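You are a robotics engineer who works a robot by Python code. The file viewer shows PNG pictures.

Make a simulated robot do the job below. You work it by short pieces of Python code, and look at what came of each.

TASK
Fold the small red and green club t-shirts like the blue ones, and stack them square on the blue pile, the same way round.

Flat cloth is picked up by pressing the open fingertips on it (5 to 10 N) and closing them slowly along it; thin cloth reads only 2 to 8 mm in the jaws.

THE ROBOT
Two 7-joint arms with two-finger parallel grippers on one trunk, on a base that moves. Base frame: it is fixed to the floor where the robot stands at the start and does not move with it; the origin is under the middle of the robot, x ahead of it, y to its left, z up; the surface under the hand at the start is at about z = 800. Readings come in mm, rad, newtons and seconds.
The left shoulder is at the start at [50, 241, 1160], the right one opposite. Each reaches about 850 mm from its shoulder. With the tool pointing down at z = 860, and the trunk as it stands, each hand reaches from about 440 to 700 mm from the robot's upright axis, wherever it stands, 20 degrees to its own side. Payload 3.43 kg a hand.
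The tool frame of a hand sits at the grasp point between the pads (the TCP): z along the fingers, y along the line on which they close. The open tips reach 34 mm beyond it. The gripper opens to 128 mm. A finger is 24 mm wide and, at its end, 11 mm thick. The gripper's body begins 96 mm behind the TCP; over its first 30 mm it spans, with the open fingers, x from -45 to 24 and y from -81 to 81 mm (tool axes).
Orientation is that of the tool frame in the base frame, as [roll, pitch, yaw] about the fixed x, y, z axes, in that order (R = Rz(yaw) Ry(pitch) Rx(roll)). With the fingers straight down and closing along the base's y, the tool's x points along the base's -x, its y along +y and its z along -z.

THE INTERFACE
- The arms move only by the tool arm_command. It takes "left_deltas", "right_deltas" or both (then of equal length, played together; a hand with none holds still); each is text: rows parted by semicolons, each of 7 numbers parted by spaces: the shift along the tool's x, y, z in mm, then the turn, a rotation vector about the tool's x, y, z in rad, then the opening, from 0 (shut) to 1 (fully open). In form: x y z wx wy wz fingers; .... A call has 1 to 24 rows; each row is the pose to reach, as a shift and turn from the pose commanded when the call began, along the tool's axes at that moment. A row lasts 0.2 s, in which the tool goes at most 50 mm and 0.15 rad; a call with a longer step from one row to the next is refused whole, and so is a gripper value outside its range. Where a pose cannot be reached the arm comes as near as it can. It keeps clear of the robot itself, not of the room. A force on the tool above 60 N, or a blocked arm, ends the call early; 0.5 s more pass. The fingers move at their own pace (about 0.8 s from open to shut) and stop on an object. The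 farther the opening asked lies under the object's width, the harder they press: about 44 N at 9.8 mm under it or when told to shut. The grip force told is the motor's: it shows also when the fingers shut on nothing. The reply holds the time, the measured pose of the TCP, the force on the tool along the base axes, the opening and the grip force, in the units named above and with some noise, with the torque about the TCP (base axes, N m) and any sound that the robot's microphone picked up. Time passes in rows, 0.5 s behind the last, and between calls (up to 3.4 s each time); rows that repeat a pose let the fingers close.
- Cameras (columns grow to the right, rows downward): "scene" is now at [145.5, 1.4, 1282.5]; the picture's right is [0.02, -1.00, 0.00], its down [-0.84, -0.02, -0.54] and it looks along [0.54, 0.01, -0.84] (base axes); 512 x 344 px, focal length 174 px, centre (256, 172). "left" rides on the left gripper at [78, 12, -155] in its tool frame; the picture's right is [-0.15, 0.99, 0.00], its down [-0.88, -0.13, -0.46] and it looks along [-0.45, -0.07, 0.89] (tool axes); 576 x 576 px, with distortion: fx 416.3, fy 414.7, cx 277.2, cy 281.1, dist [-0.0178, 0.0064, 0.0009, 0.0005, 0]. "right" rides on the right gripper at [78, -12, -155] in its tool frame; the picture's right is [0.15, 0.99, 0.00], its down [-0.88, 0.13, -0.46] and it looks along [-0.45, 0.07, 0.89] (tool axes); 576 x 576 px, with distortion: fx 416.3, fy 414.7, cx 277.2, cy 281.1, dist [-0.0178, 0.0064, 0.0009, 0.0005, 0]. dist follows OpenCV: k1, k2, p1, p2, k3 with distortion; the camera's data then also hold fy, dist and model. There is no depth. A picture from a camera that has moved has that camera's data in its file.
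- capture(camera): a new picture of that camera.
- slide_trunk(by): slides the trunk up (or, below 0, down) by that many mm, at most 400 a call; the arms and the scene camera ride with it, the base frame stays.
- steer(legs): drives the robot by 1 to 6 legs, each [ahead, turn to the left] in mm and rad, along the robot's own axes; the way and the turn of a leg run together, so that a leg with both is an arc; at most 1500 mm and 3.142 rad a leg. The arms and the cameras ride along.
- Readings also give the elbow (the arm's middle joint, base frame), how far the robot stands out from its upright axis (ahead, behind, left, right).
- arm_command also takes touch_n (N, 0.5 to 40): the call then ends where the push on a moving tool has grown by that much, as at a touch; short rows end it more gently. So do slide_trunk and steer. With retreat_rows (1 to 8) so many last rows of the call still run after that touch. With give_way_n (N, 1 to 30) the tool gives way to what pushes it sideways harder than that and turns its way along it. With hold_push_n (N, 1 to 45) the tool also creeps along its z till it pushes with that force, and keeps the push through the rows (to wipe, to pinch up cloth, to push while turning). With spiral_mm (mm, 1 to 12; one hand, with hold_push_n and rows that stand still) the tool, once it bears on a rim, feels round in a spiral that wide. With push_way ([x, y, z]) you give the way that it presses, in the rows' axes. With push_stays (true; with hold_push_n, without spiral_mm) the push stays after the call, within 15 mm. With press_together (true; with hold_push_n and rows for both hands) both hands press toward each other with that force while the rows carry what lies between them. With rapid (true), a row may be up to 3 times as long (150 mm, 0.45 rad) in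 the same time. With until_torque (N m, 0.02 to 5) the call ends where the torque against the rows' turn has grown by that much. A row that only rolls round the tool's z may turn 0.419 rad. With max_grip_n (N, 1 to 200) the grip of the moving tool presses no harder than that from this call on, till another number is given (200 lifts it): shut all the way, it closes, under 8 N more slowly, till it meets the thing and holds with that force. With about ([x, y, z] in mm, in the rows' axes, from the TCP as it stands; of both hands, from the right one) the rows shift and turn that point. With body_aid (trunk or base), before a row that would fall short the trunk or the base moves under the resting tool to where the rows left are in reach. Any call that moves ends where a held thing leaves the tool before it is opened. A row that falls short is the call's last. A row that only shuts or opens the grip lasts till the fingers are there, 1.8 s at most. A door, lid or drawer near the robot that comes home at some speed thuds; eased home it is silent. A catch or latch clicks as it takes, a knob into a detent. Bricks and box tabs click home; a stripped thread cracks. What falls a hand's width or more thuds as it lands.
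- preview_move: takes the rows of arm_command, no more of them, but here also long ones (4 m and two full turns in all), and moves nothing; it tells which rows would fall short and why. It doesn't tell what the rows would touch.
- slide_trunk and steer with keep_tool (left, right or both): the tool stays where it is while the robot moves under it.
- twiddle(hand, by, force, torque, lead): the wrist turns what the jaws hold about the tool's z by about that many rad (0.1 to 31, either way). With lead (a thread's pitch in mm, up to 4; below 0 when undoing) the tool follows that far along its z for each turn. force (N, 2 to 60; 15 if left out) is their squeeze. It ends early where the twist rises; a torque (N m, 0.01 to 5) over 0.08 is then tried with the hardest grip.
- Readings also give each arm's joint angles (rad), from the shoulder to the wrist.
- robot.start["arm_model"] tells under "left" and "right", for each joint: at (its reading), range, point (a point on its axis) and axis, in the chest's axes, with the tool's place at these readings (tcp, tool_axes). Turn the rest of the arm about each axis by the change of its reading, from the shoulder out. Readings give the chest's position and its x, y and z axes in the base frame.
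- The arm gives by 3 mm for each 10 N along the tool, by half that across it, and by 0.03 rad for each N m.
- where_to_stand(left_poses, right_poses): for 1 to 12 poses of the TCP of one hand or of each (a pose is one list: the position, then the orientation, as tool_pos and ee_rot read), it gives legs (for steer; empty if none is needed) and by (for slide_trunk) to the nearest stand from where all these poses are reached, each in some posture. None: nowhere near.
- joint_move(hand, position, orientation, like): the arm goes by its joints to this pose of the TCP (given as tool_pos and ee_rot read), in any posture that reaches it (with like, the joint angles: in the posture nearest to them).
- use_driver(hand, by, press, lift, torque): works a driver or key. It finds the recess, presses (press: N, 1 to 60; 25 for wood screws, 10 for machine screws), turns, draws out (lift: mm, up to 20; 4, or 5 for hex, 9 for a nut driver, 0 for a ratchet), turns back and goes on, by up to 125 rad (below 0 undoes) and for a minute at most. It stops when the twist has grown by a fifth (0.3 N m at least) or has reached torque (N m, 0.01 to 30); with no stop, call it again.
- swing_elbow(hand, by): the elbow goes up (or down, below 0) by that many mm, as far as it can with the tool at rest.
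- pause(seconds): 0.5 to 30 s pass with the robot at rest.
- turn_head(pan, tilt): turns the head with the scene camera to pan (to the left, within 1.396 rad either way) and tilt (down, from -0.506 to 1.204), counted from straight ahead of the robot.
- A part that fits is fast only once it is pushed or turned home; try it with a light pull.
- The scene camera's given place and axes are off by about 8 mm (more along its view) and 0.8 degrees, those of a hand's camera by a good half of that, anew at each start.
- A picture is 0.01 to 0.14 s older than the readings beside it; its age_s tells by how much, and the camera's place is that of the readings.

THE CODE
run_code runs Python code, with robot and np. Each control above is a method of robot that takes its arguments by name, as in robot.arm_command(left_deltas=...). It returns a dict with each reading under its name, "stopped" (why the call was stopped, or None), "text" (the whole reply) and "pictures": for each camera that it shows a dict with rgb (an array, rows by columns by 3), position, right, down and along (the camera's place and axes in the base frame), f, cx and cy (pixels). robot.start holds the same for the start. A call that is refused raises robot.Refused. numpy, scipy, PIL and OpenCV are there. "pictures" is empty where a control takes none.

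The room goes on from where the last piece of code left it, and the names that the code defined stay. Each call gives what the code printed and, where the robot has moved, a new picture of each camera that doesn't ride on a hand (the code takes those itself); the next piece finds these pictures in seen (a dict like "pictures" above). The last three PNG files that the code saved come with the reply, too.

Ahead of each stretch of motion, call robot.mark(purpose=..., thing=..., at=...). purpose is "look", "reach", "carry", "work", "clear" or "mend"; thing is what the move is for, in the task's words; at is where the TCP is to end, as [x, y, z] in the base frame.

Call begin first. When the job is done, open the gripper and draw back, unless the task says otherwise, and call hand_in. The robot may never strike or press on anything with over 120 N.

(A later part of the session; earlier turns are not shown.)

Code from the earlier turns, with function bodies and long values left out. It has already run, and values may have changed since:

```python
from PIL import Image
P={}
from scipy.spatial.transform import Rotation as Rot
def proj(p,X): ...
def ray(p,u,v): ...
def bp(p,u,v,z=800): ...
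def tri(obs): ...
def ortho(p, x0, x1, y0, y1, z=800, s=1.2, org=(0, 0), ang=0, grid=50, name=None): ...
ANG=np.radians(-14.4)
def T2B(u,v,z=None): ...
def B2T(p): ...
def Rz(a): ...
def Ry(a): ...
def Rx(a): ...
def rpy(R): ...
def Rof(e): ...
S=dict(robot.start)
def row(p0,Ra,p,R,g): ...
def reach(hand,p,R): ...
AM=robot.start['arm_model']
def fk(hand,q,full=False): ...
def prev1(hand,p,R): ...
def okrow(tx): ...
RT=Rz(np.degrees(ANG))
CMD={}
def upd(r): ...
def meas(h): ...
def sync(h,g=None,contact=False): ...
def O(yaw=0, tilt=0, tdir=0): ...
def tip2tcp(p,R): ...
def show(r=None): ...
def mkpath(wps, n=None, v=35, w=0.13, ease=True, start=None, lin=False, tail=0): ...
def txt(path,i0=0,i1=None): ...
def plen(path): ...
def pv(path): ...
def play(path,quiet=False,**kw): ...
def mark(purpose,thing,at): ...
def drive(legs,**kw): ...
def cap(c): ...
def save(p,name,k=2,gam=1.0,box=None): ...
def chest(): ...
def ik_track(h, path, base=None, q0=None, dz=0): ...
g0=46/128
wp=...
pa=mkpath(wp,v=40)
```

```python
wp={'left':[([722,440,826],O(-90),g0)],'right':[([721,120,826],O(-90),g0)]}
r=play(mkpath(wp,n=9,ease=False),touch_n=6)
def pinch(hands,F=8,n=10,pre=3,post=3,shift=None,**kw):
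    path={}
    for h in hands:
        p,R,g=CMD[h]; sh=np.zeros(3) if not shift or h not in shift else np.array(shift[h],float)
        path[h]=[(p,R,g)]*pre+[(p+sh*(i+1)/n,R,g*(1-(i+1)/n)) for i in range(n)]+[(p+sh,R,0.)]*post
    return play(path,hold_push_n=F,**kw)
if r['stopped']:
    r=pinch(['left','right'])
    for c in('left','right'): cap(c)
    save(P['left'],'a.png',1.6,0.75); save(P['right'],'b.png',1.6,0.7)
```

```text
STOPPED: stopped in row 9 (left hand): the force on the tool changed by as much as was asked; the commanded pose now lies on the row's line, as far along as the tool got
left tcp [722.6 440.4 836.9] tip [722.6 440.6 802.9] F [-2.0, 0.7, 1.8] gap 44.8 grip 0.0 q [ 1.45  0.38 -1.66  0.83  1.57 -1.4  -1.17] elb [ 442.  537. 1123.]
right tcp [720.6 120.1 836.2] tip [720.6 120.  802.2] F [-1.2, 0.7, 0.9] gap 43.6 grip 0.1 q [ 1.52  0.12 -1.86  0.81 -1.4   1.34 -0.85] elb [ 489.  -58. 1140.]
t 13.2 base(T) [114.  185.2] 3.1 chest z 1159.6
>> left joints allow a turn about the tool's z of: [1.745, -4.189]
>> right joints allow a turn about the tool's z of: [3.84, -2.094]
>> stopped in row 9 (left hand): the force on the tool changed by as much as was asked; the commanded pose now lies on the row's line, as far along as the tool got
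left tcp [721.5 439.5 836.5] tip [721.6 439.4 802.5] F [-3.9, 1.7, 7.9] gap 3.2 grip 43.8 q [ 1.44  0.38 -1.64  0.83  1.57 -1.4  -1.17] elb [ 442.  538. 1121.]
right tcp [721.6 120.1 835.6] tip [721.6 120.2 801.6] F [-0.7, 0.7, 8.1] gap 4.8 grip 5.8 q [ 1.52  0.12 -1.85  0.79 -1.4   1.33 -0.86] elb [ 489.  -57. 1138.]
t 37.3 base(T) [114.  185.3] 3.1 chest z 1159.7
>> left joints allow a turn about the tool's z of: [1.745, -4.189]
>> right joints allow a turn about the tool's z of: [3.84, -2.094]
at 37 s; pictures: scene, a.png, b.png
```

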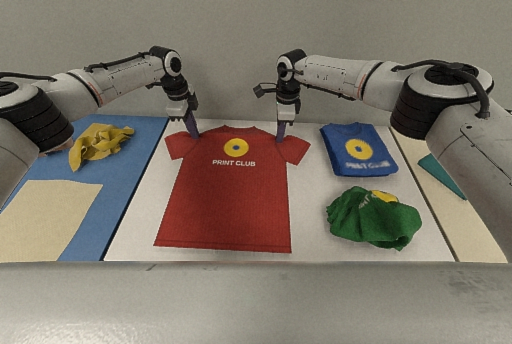

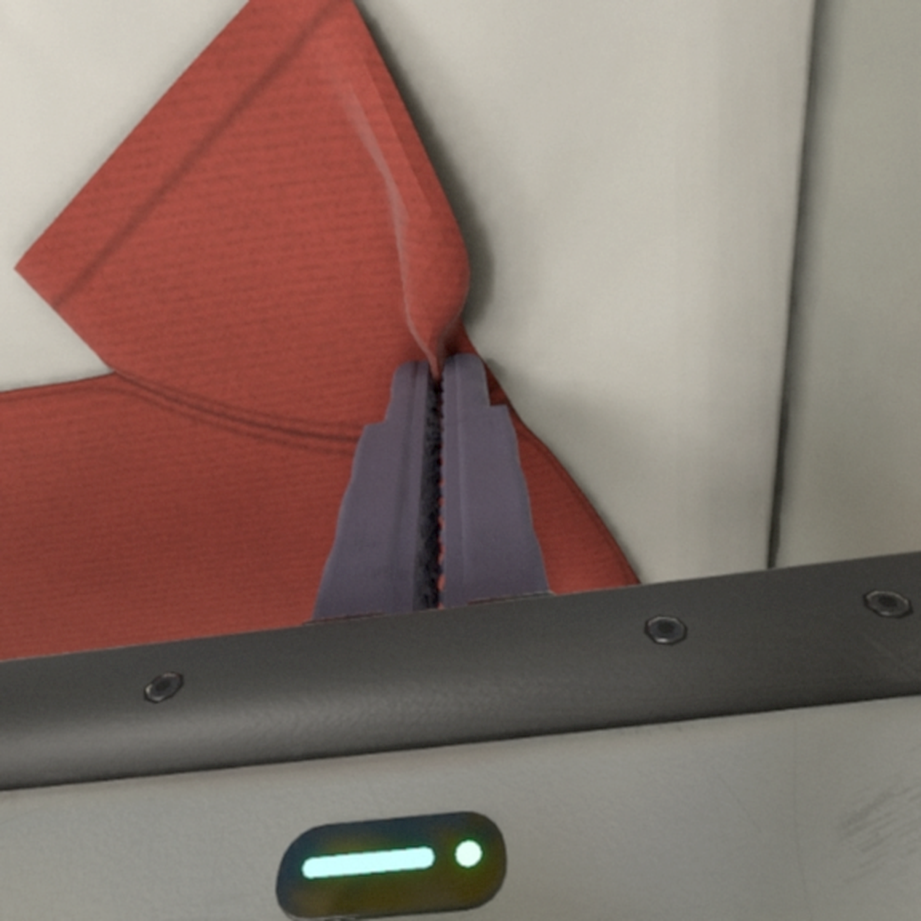

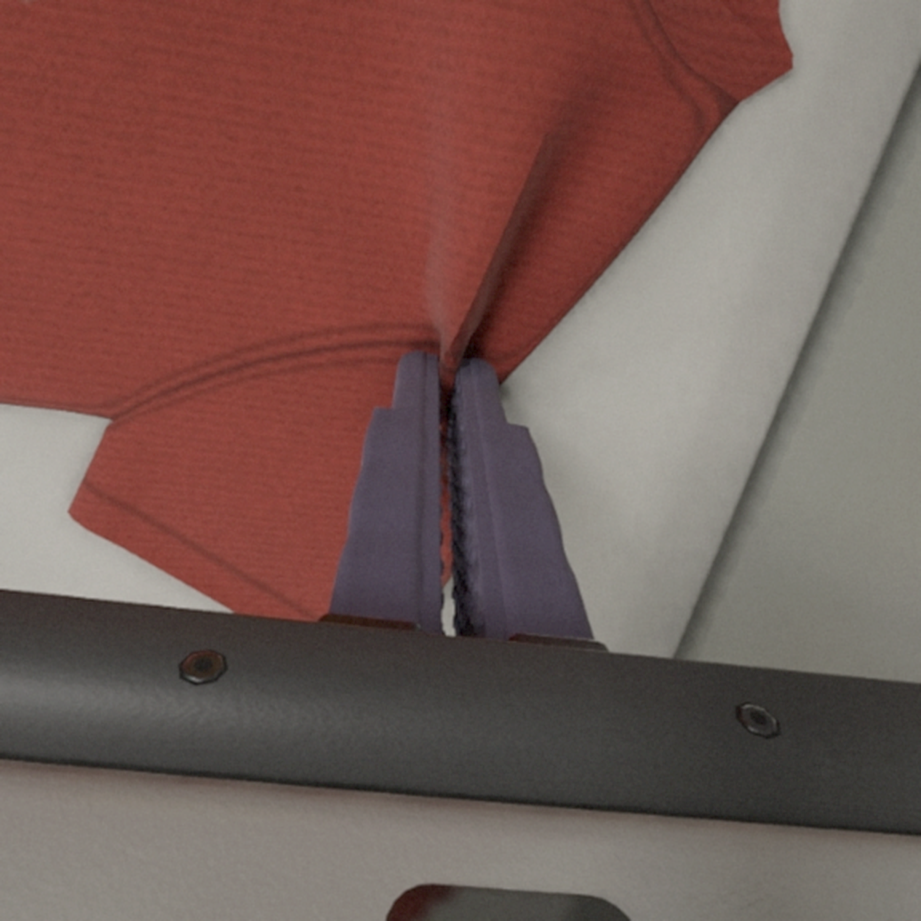

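```python
r=robot.capture(camera='scene'); print(r['text']); 
print(CMD)
ortho(r['pictures']['scene'],200,900,-350,650,s=1.3,ang=ANG,name='a.png')
```

```text
taken
{'left': [array([722.09404229, 439.42326917, 834.12745564]), array([[-0.00153108,  0.99999236,  0.00359723],
       [ 0.99999433,  0.00154185, -0.00299447],
       [-0.003     ,  0.00359263, -0.99998905]]), 0.0], 'right': [array([721.72547552, 120.05565521, 833.170039  ]), array([[-0.00353106,  0.99999251,  0.00158205],
       [ 0.99998927,  0.0035263 ,  0.0030056 ],
       [ 0.003     ,  0.00159265, -0.99999423]]), 0.0]}
at 37 s; pictures: a.png
```

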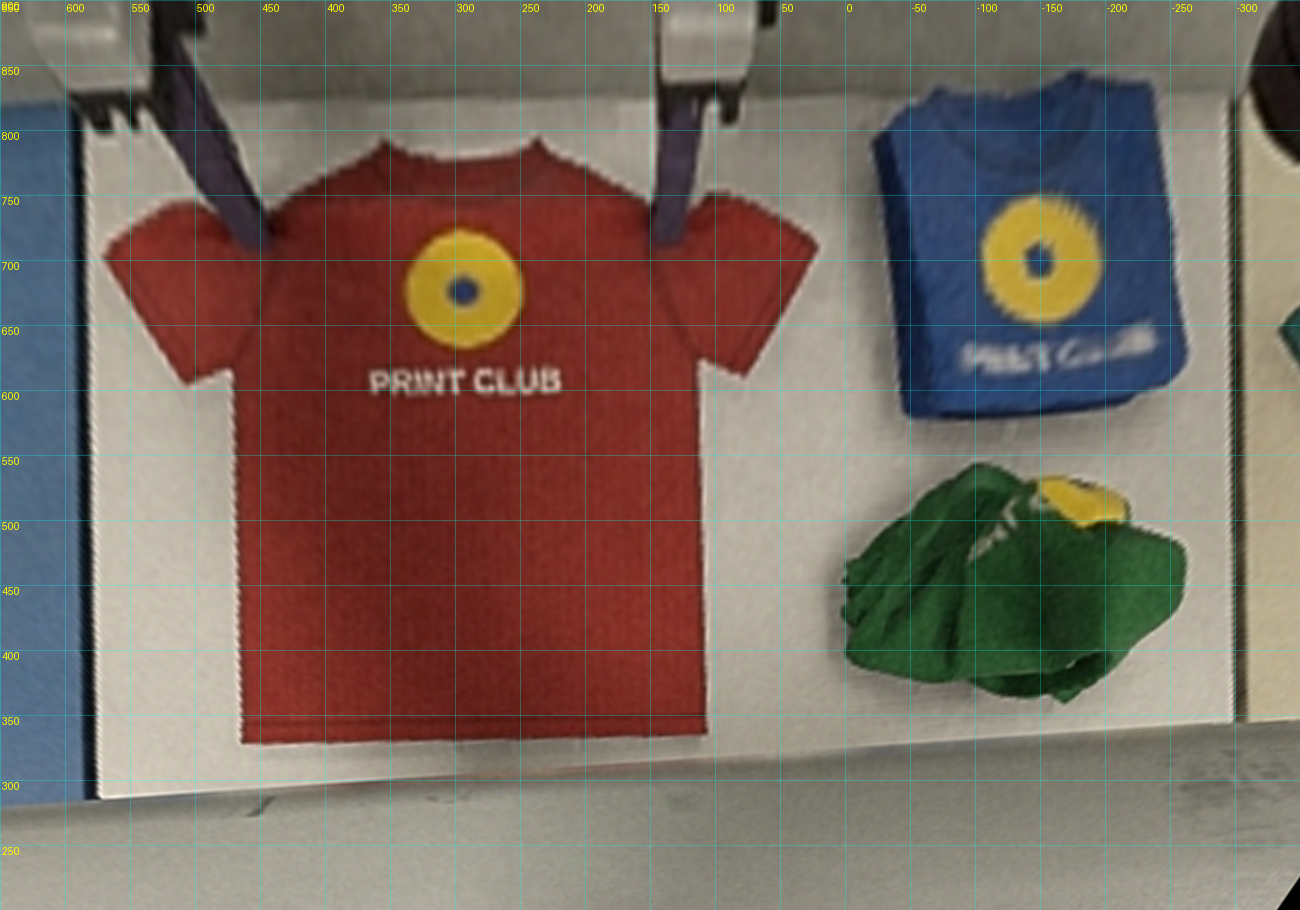

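```python
def W(u,v,z,R,g=0.): return (tip2tcp([u,v,z],R),R,g)
wp={h:[W(722,v,825,O(-90)),W(738,v,930,O(-90,15)),W(770,v,1100,O(-90,42)),W(790,v,1228,O(-90,60))] for h,v in(('left',439),('right',121))}
pa=mkpath(wp,v=24)
if pv(pa):
    mark('work','red club t-shirt: lift by the shoulders to turn it over',wp['left'][-1][0])
    play(pa)
    for c in('scene','left','right'): cap(c)
    save(P['scene'],'a.png',3); save(P['left'],'b.png',1.5,0.75); save(P['right'],'c.png',1.5,0.7)
```

```text
20 rows: every row is in reach
left tcp [ 762.   438.2 1242.7] tip [ 791.4  438.1 1225.7] F [-0.1, 5.6, 1.4] gap 3.2 grip 43.9 q [ 1.94  0.77 -1.45  1.62  1.09 -1.22 -0.71] elb [ 363.  638. 1249.]
right tcp [ 761.   122.3 1242.9] tip [ 790.4  122.3 1225.9] F [-0.2, 1.4, -2.4] gap 4.4 grip 5.4 q [ 2.22  0.39 -1.8   1.55 -1.97  1.24 -0.26] elb [ 421. -145. 1334.]
t 41.8 base(T) [114.  185.3] 3.1 chest z 1160.5
>> left joints allow a turn about the tool's z of: [2.269, -4.887]
>> right joints allow a turn about the tool's z of: [3.84, -2.793]
at 44 s; pictures: scene, a.png, b.png, c.png
```

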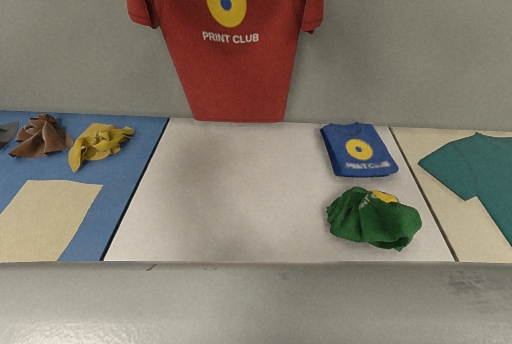

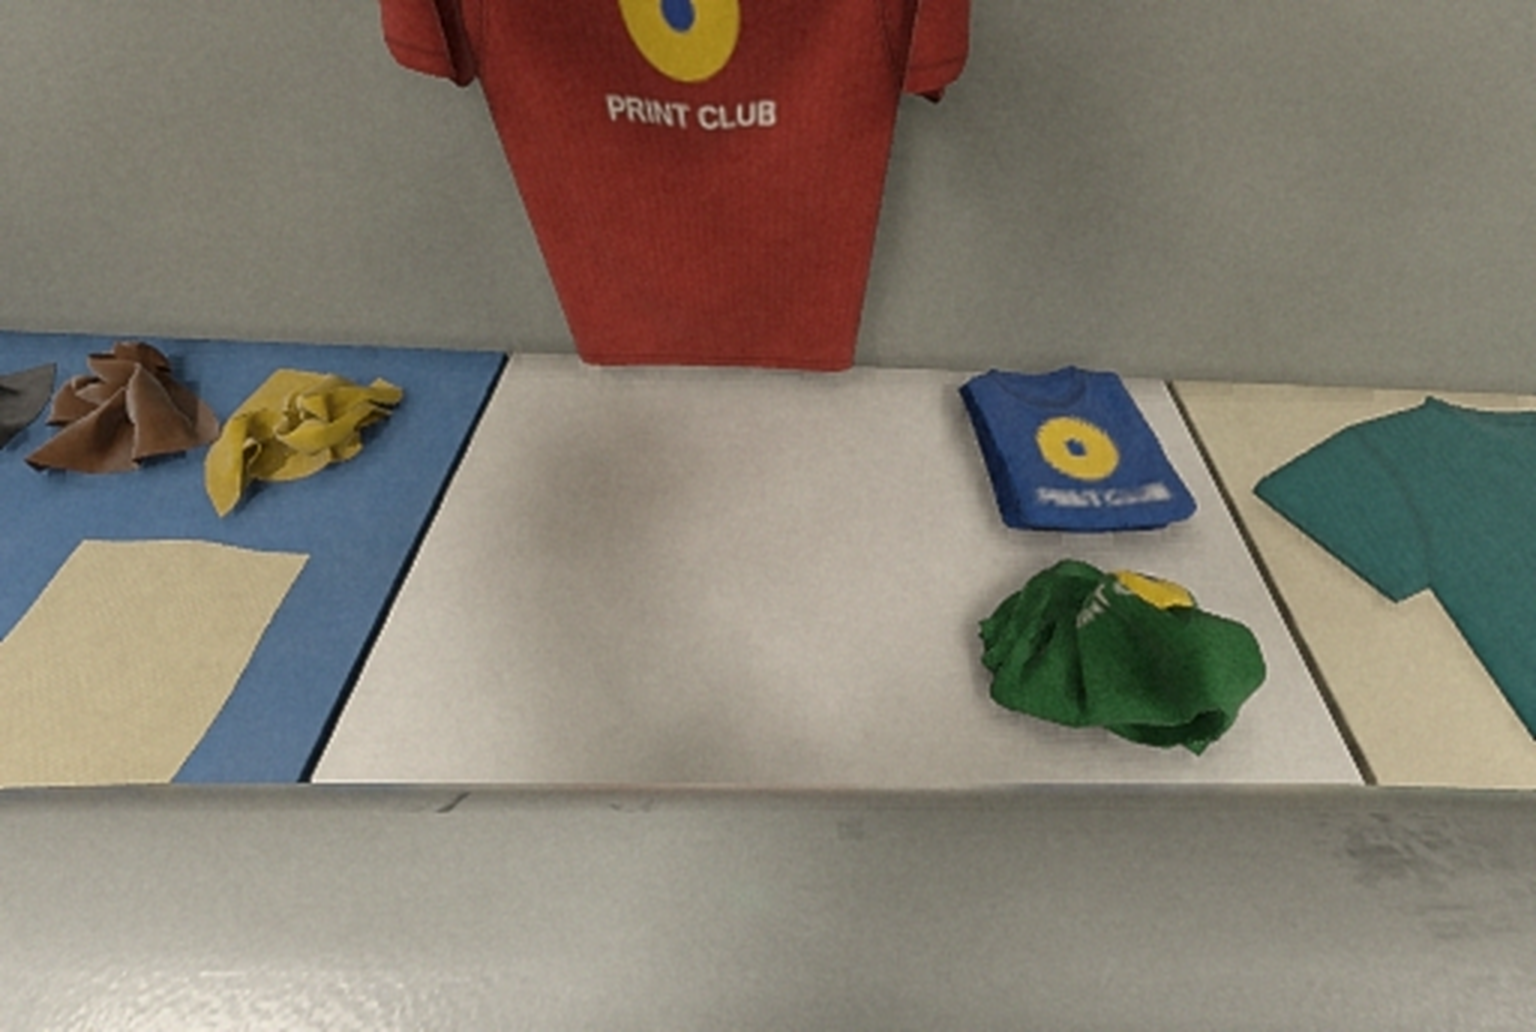

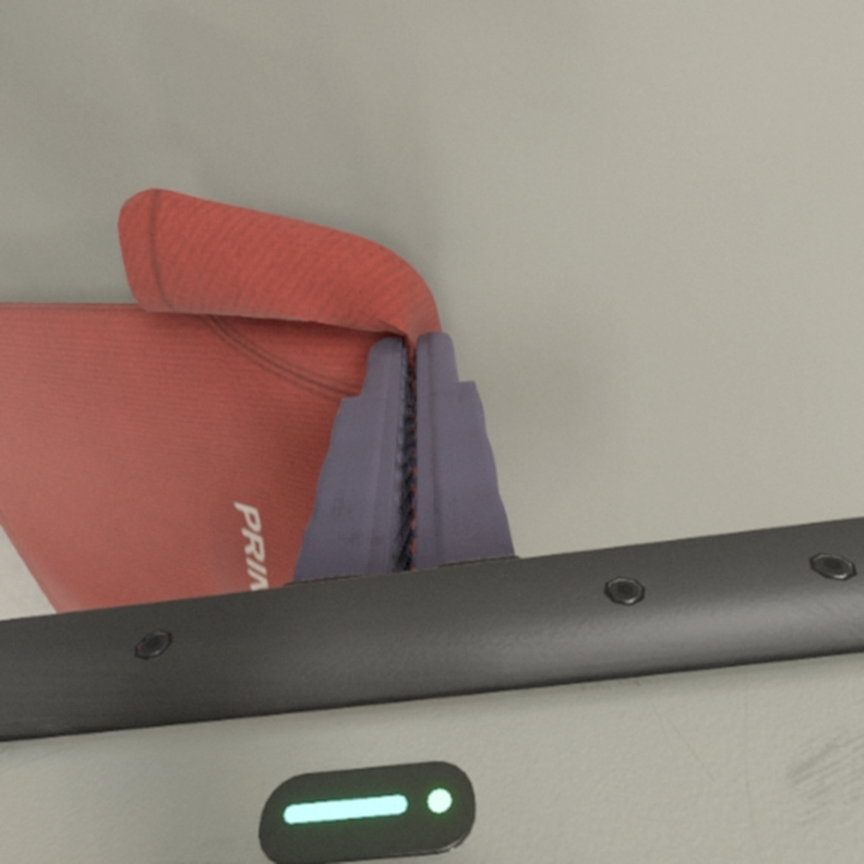

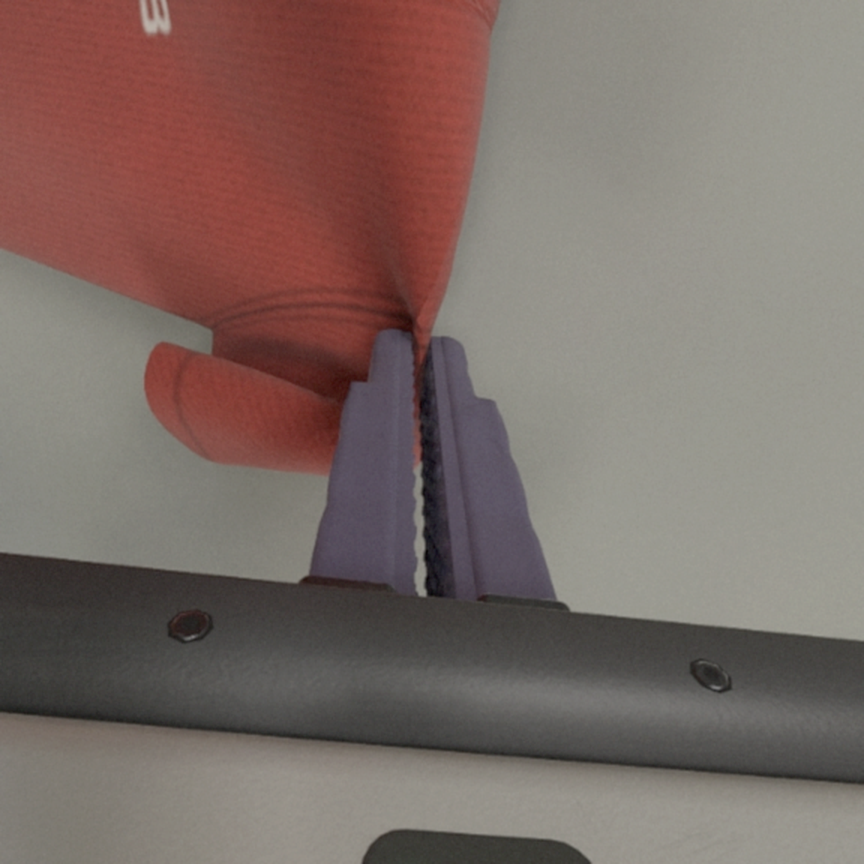

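```python
prof=[(788,1207,58),(757,1176,53),(668,1100,42),(556,1000,25),(456,900,8),(406,835,0),(390,809,0)]
wp={h:[W(u,v,z,O(-90,t)) for u,z,t in prof] for h,v in(('left',441),('right',123))}
pa=mkpath(wp,n=24)
if pv(pa):
    mark('work','red club t-shirt: lay it face down',wp['left'][-1][0])
    play(pa)
    for c in('scene','left','right'): cap(c)
    save(P['scene'],'a.png',3); save(P['left'],'b.png',1.5,0.75); save(P['right'],'c.png',1.5,0.7)
```

```text
24 rows: every row is in reach
left tcp [389.8 441.8 842. ] tip [389.7 442.  808. ] F [-0.2, 1.7, 1.7] gap 3.2 grip 44.4 q [ 1.48  1.18 -1.83  2.43  1.28 -1.38 -0.34] elb [ 276.  711. 1143.]
right tcp [389.4 124.4 842.2] tip [389.2 124.3 808.2] F [0.2, 0.4, 1.2] gap 4.6 grip 6.2 q [ 1.71  0.38 -2.02  2.28 -1.73  1.19  0.39] elb [ 477. -139. 1193.]
t 48.8 base(T) [114.  185.3] 3.1 chest z 1160.8
>> left joints allow a turn about the tool's z of: [2.618, -3.316]
>> right joints allow a turn about the tool's z of: [2.618, -3.316]
at 49 s; pictures: scene, a.png, b.png, c.png
```

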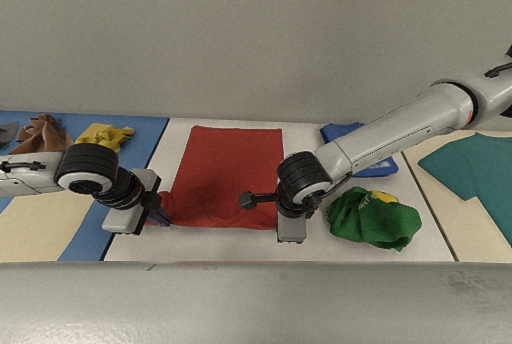

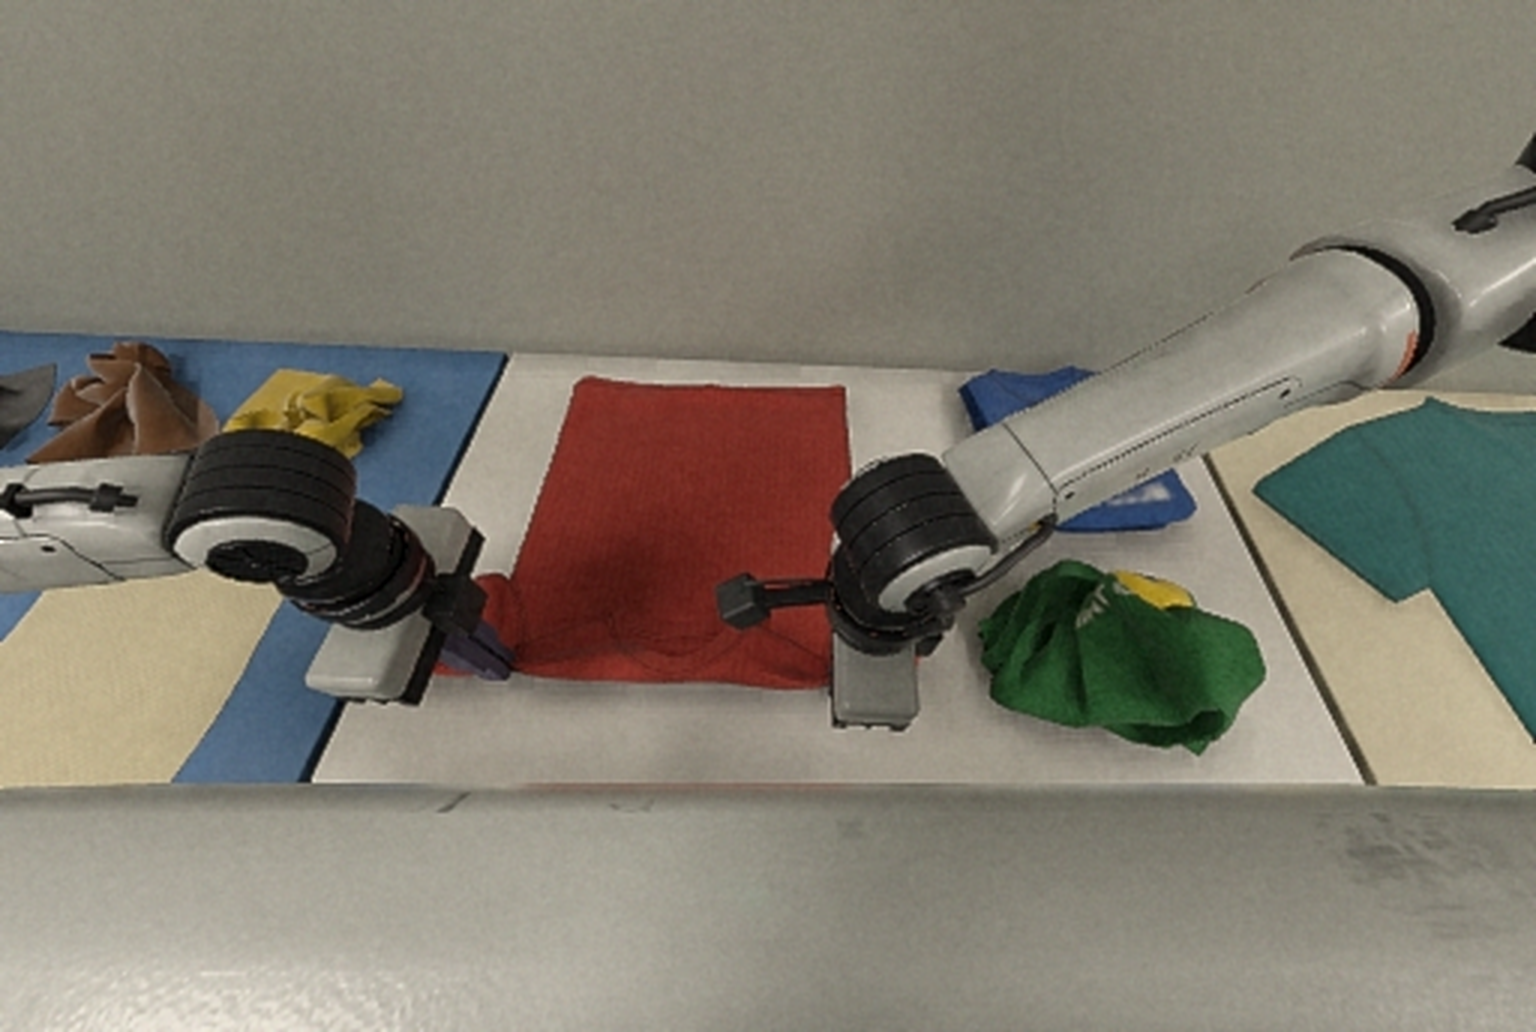

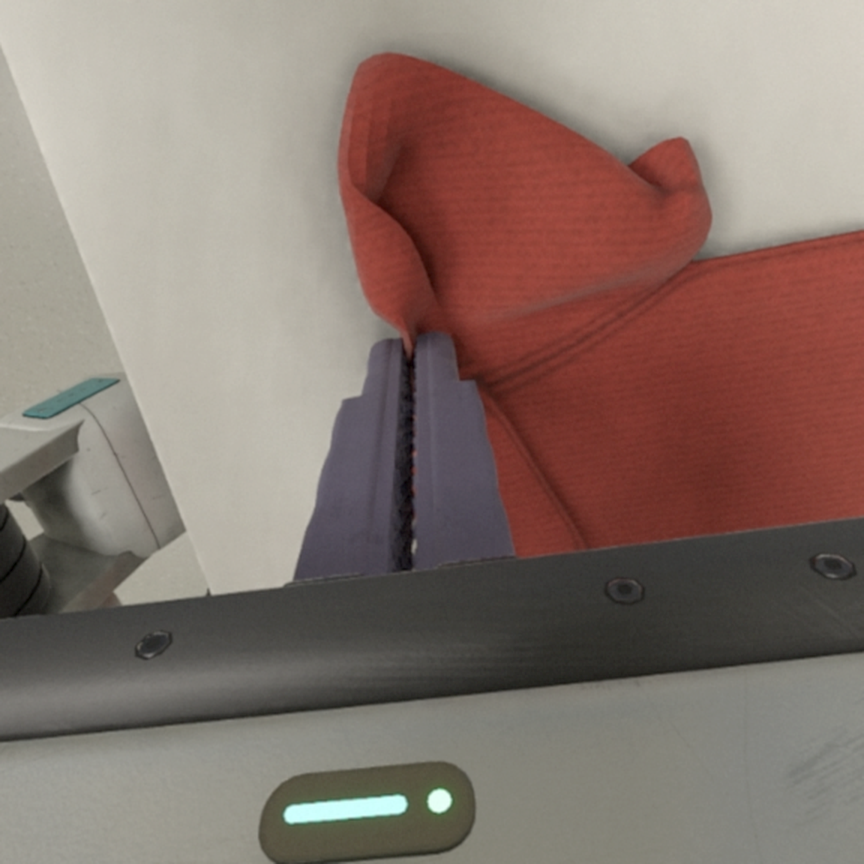

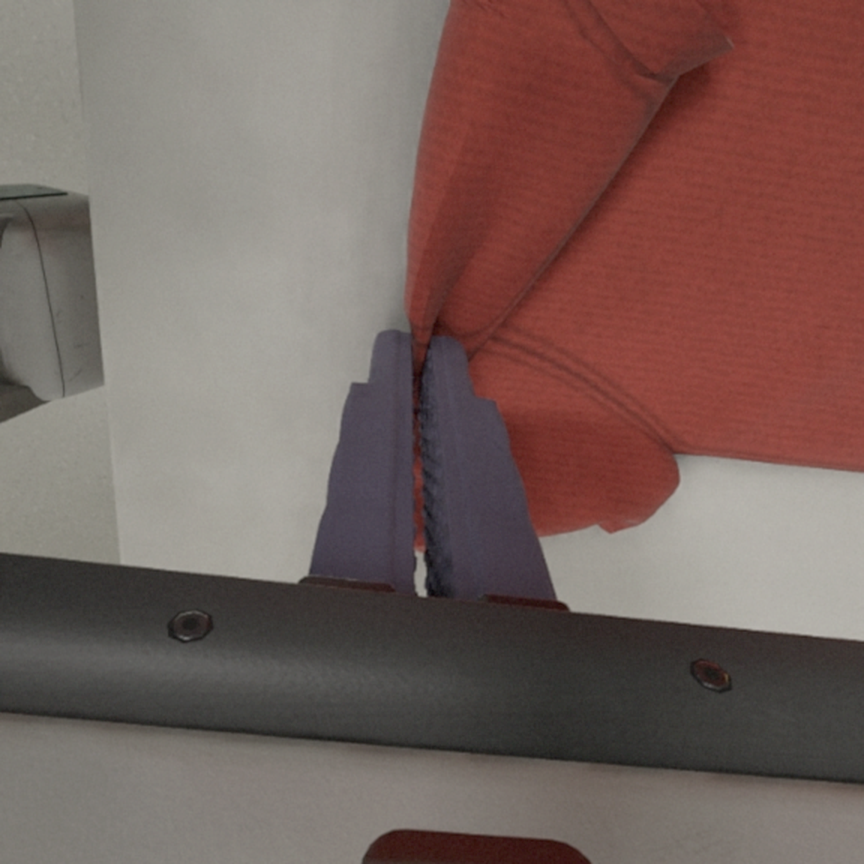

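```python
g1=36/128
wp={'left':[W(390,441,809,O(-90),g1)],'right':[W(390,123,809,O(-90),g1)]}
pa={h:[wp[h][0]]*3 for h in wp}
st={h:wp[h][0] for h in wp}
wp2={'left':[W(390,441,850,O(-90),g1),W(420,400,945,O(-45),0.55),W(440,350,975,O(0),0.8)],
     'right':[W(390,123,850,O(-90),g1),W(470,120,945,O(-45),0.55),W(600,130,975,O(0),0.8)]}
p2=mkpath(wp2,start=st,v=40)
pa={h:pa[h]+p2[h] for h in pa}
if pv(pa):
    mark('clear','red club t-shirt',wp2['left'][-1][0])
    play(pa)
    for c in('scene','left','right'): cap(c)
    ortho(P['scene'],250,850,-50,620,s=1.7,ang=ANG,name='a.png')
    ortho(P['left'],250,850,-50,620,s=1.7,ang=ANG,name='b.png')
    ortho(P['right'],250,850,-50,620,s=1.7,ang=ANG,name='c.png')
```

```text
19 rows: every row is in reach
left tcp [ 440.5  350.9 1008. ] tip [440.4 351.  974. ] F [-2.6, 1.7, -0.3] gap 103.4 grip 0.0 q [ 1.89  0.78 -1.6   2.22  1.87 -1.59  1.38] elb [ 366.  641. 1233.]
right tcp [ 599.7  130.8 1007.1] tip [599.7 130.7 973.1] F [-1.1, 0.9, 0.0] gap 100.6 grip 0.0 q [ 1.82  0.39 -1.65  1.53 -1.34  1.6  -1.95] elb [ 469. -140. 1231.]
t 53.8 base(T) [114.  185.2] 3.1 chest z 1160.0
>> left joints allow a turn about the tool's z of: [4.363, -2.094]
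>> right joints allow a turn about the tool's z of: [5.411, -1.047]
at 54 s; pictures: scene, a.png, b.png, c.png
```

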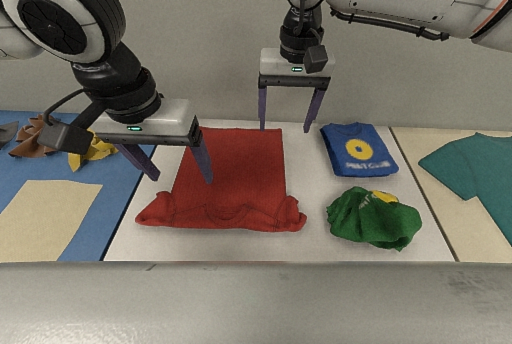

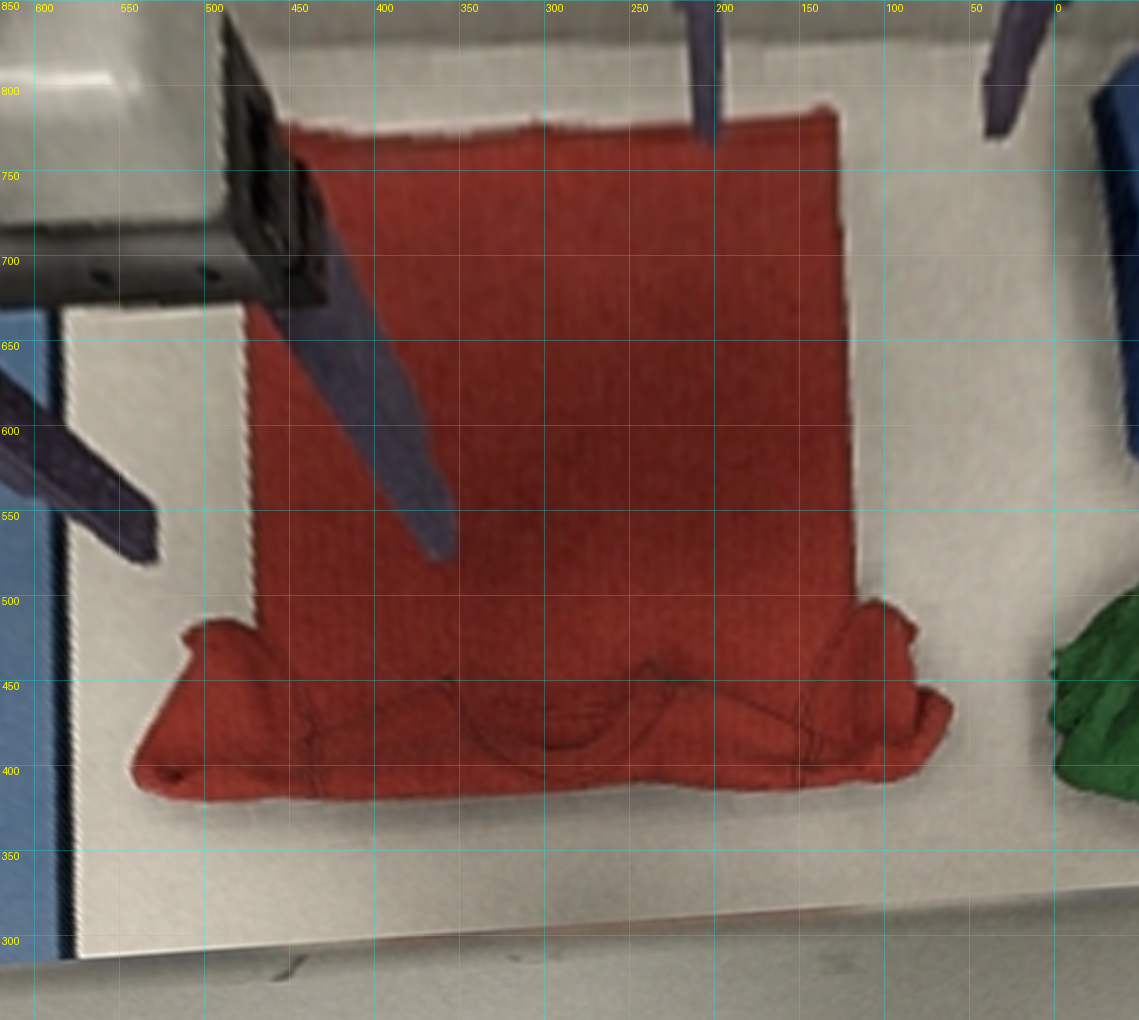

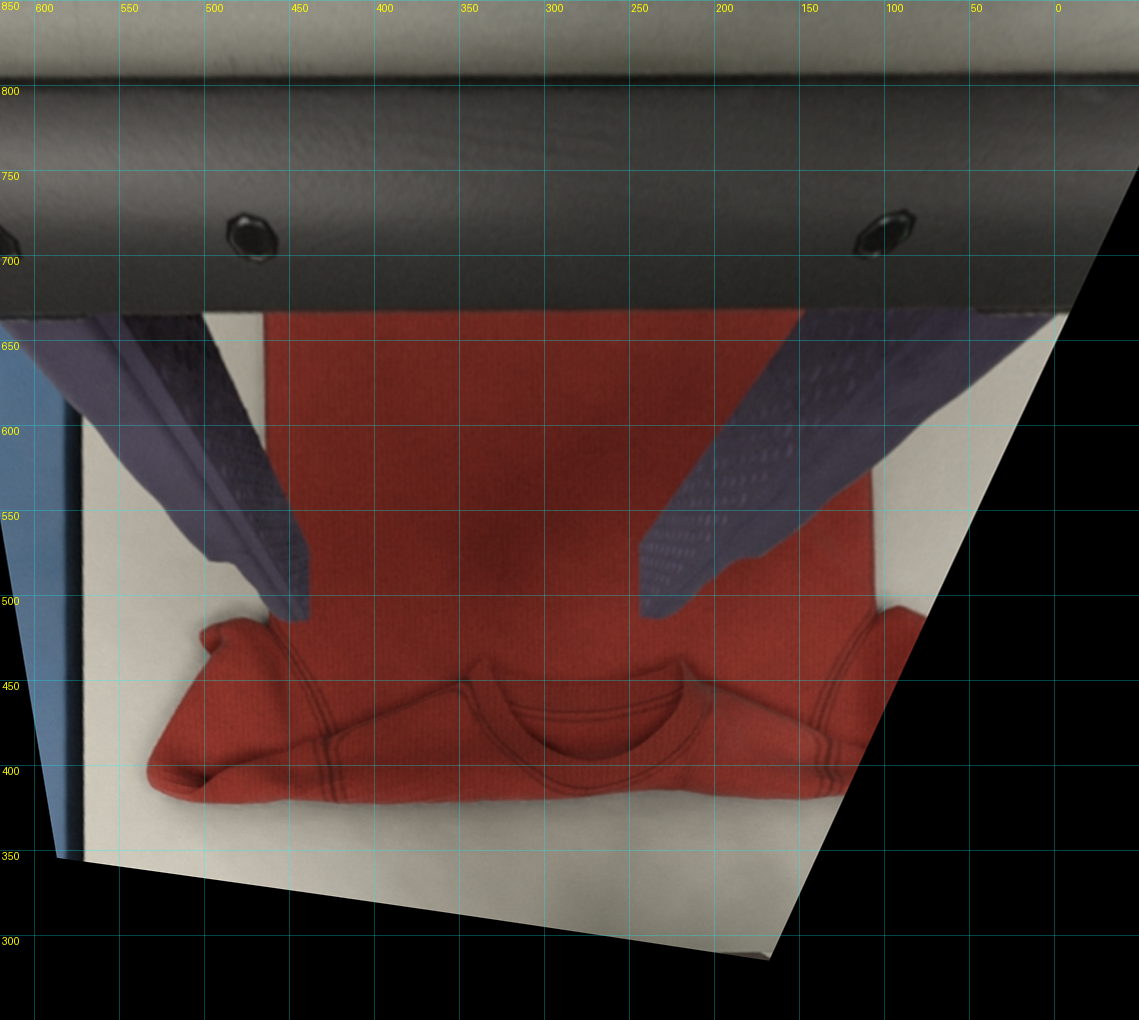

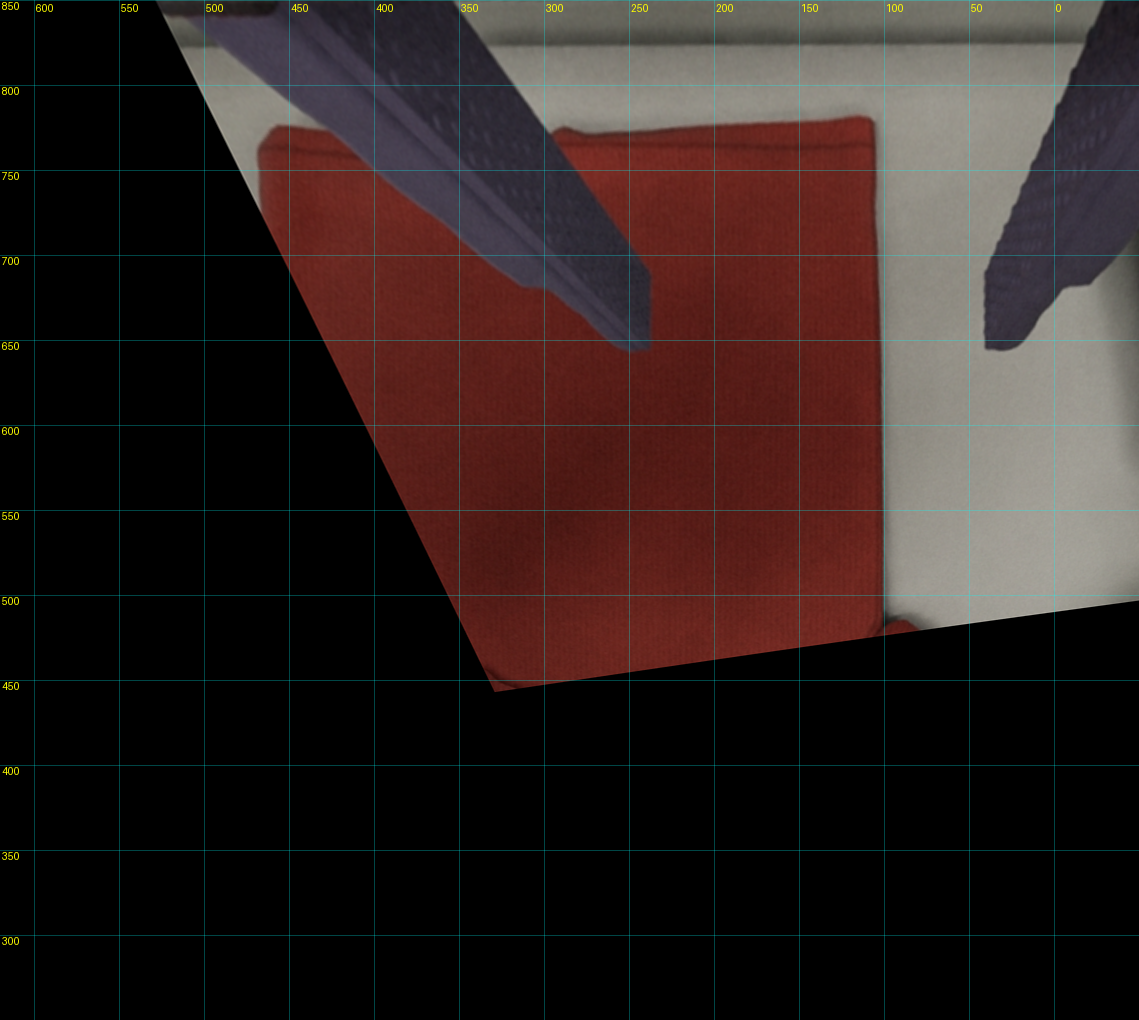

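```python
save(P['left'],'a.png',2.8,0.65,box=(40,20,520,300))
save(P['right'],'b.png',3.5,0.6,box=(160,200,576,440))
save(P['scene'],'c.png',7,0.8,box=(120,110,330,245))
```

```text
at 54 s; pictures: a.png, b.png, c.png
```

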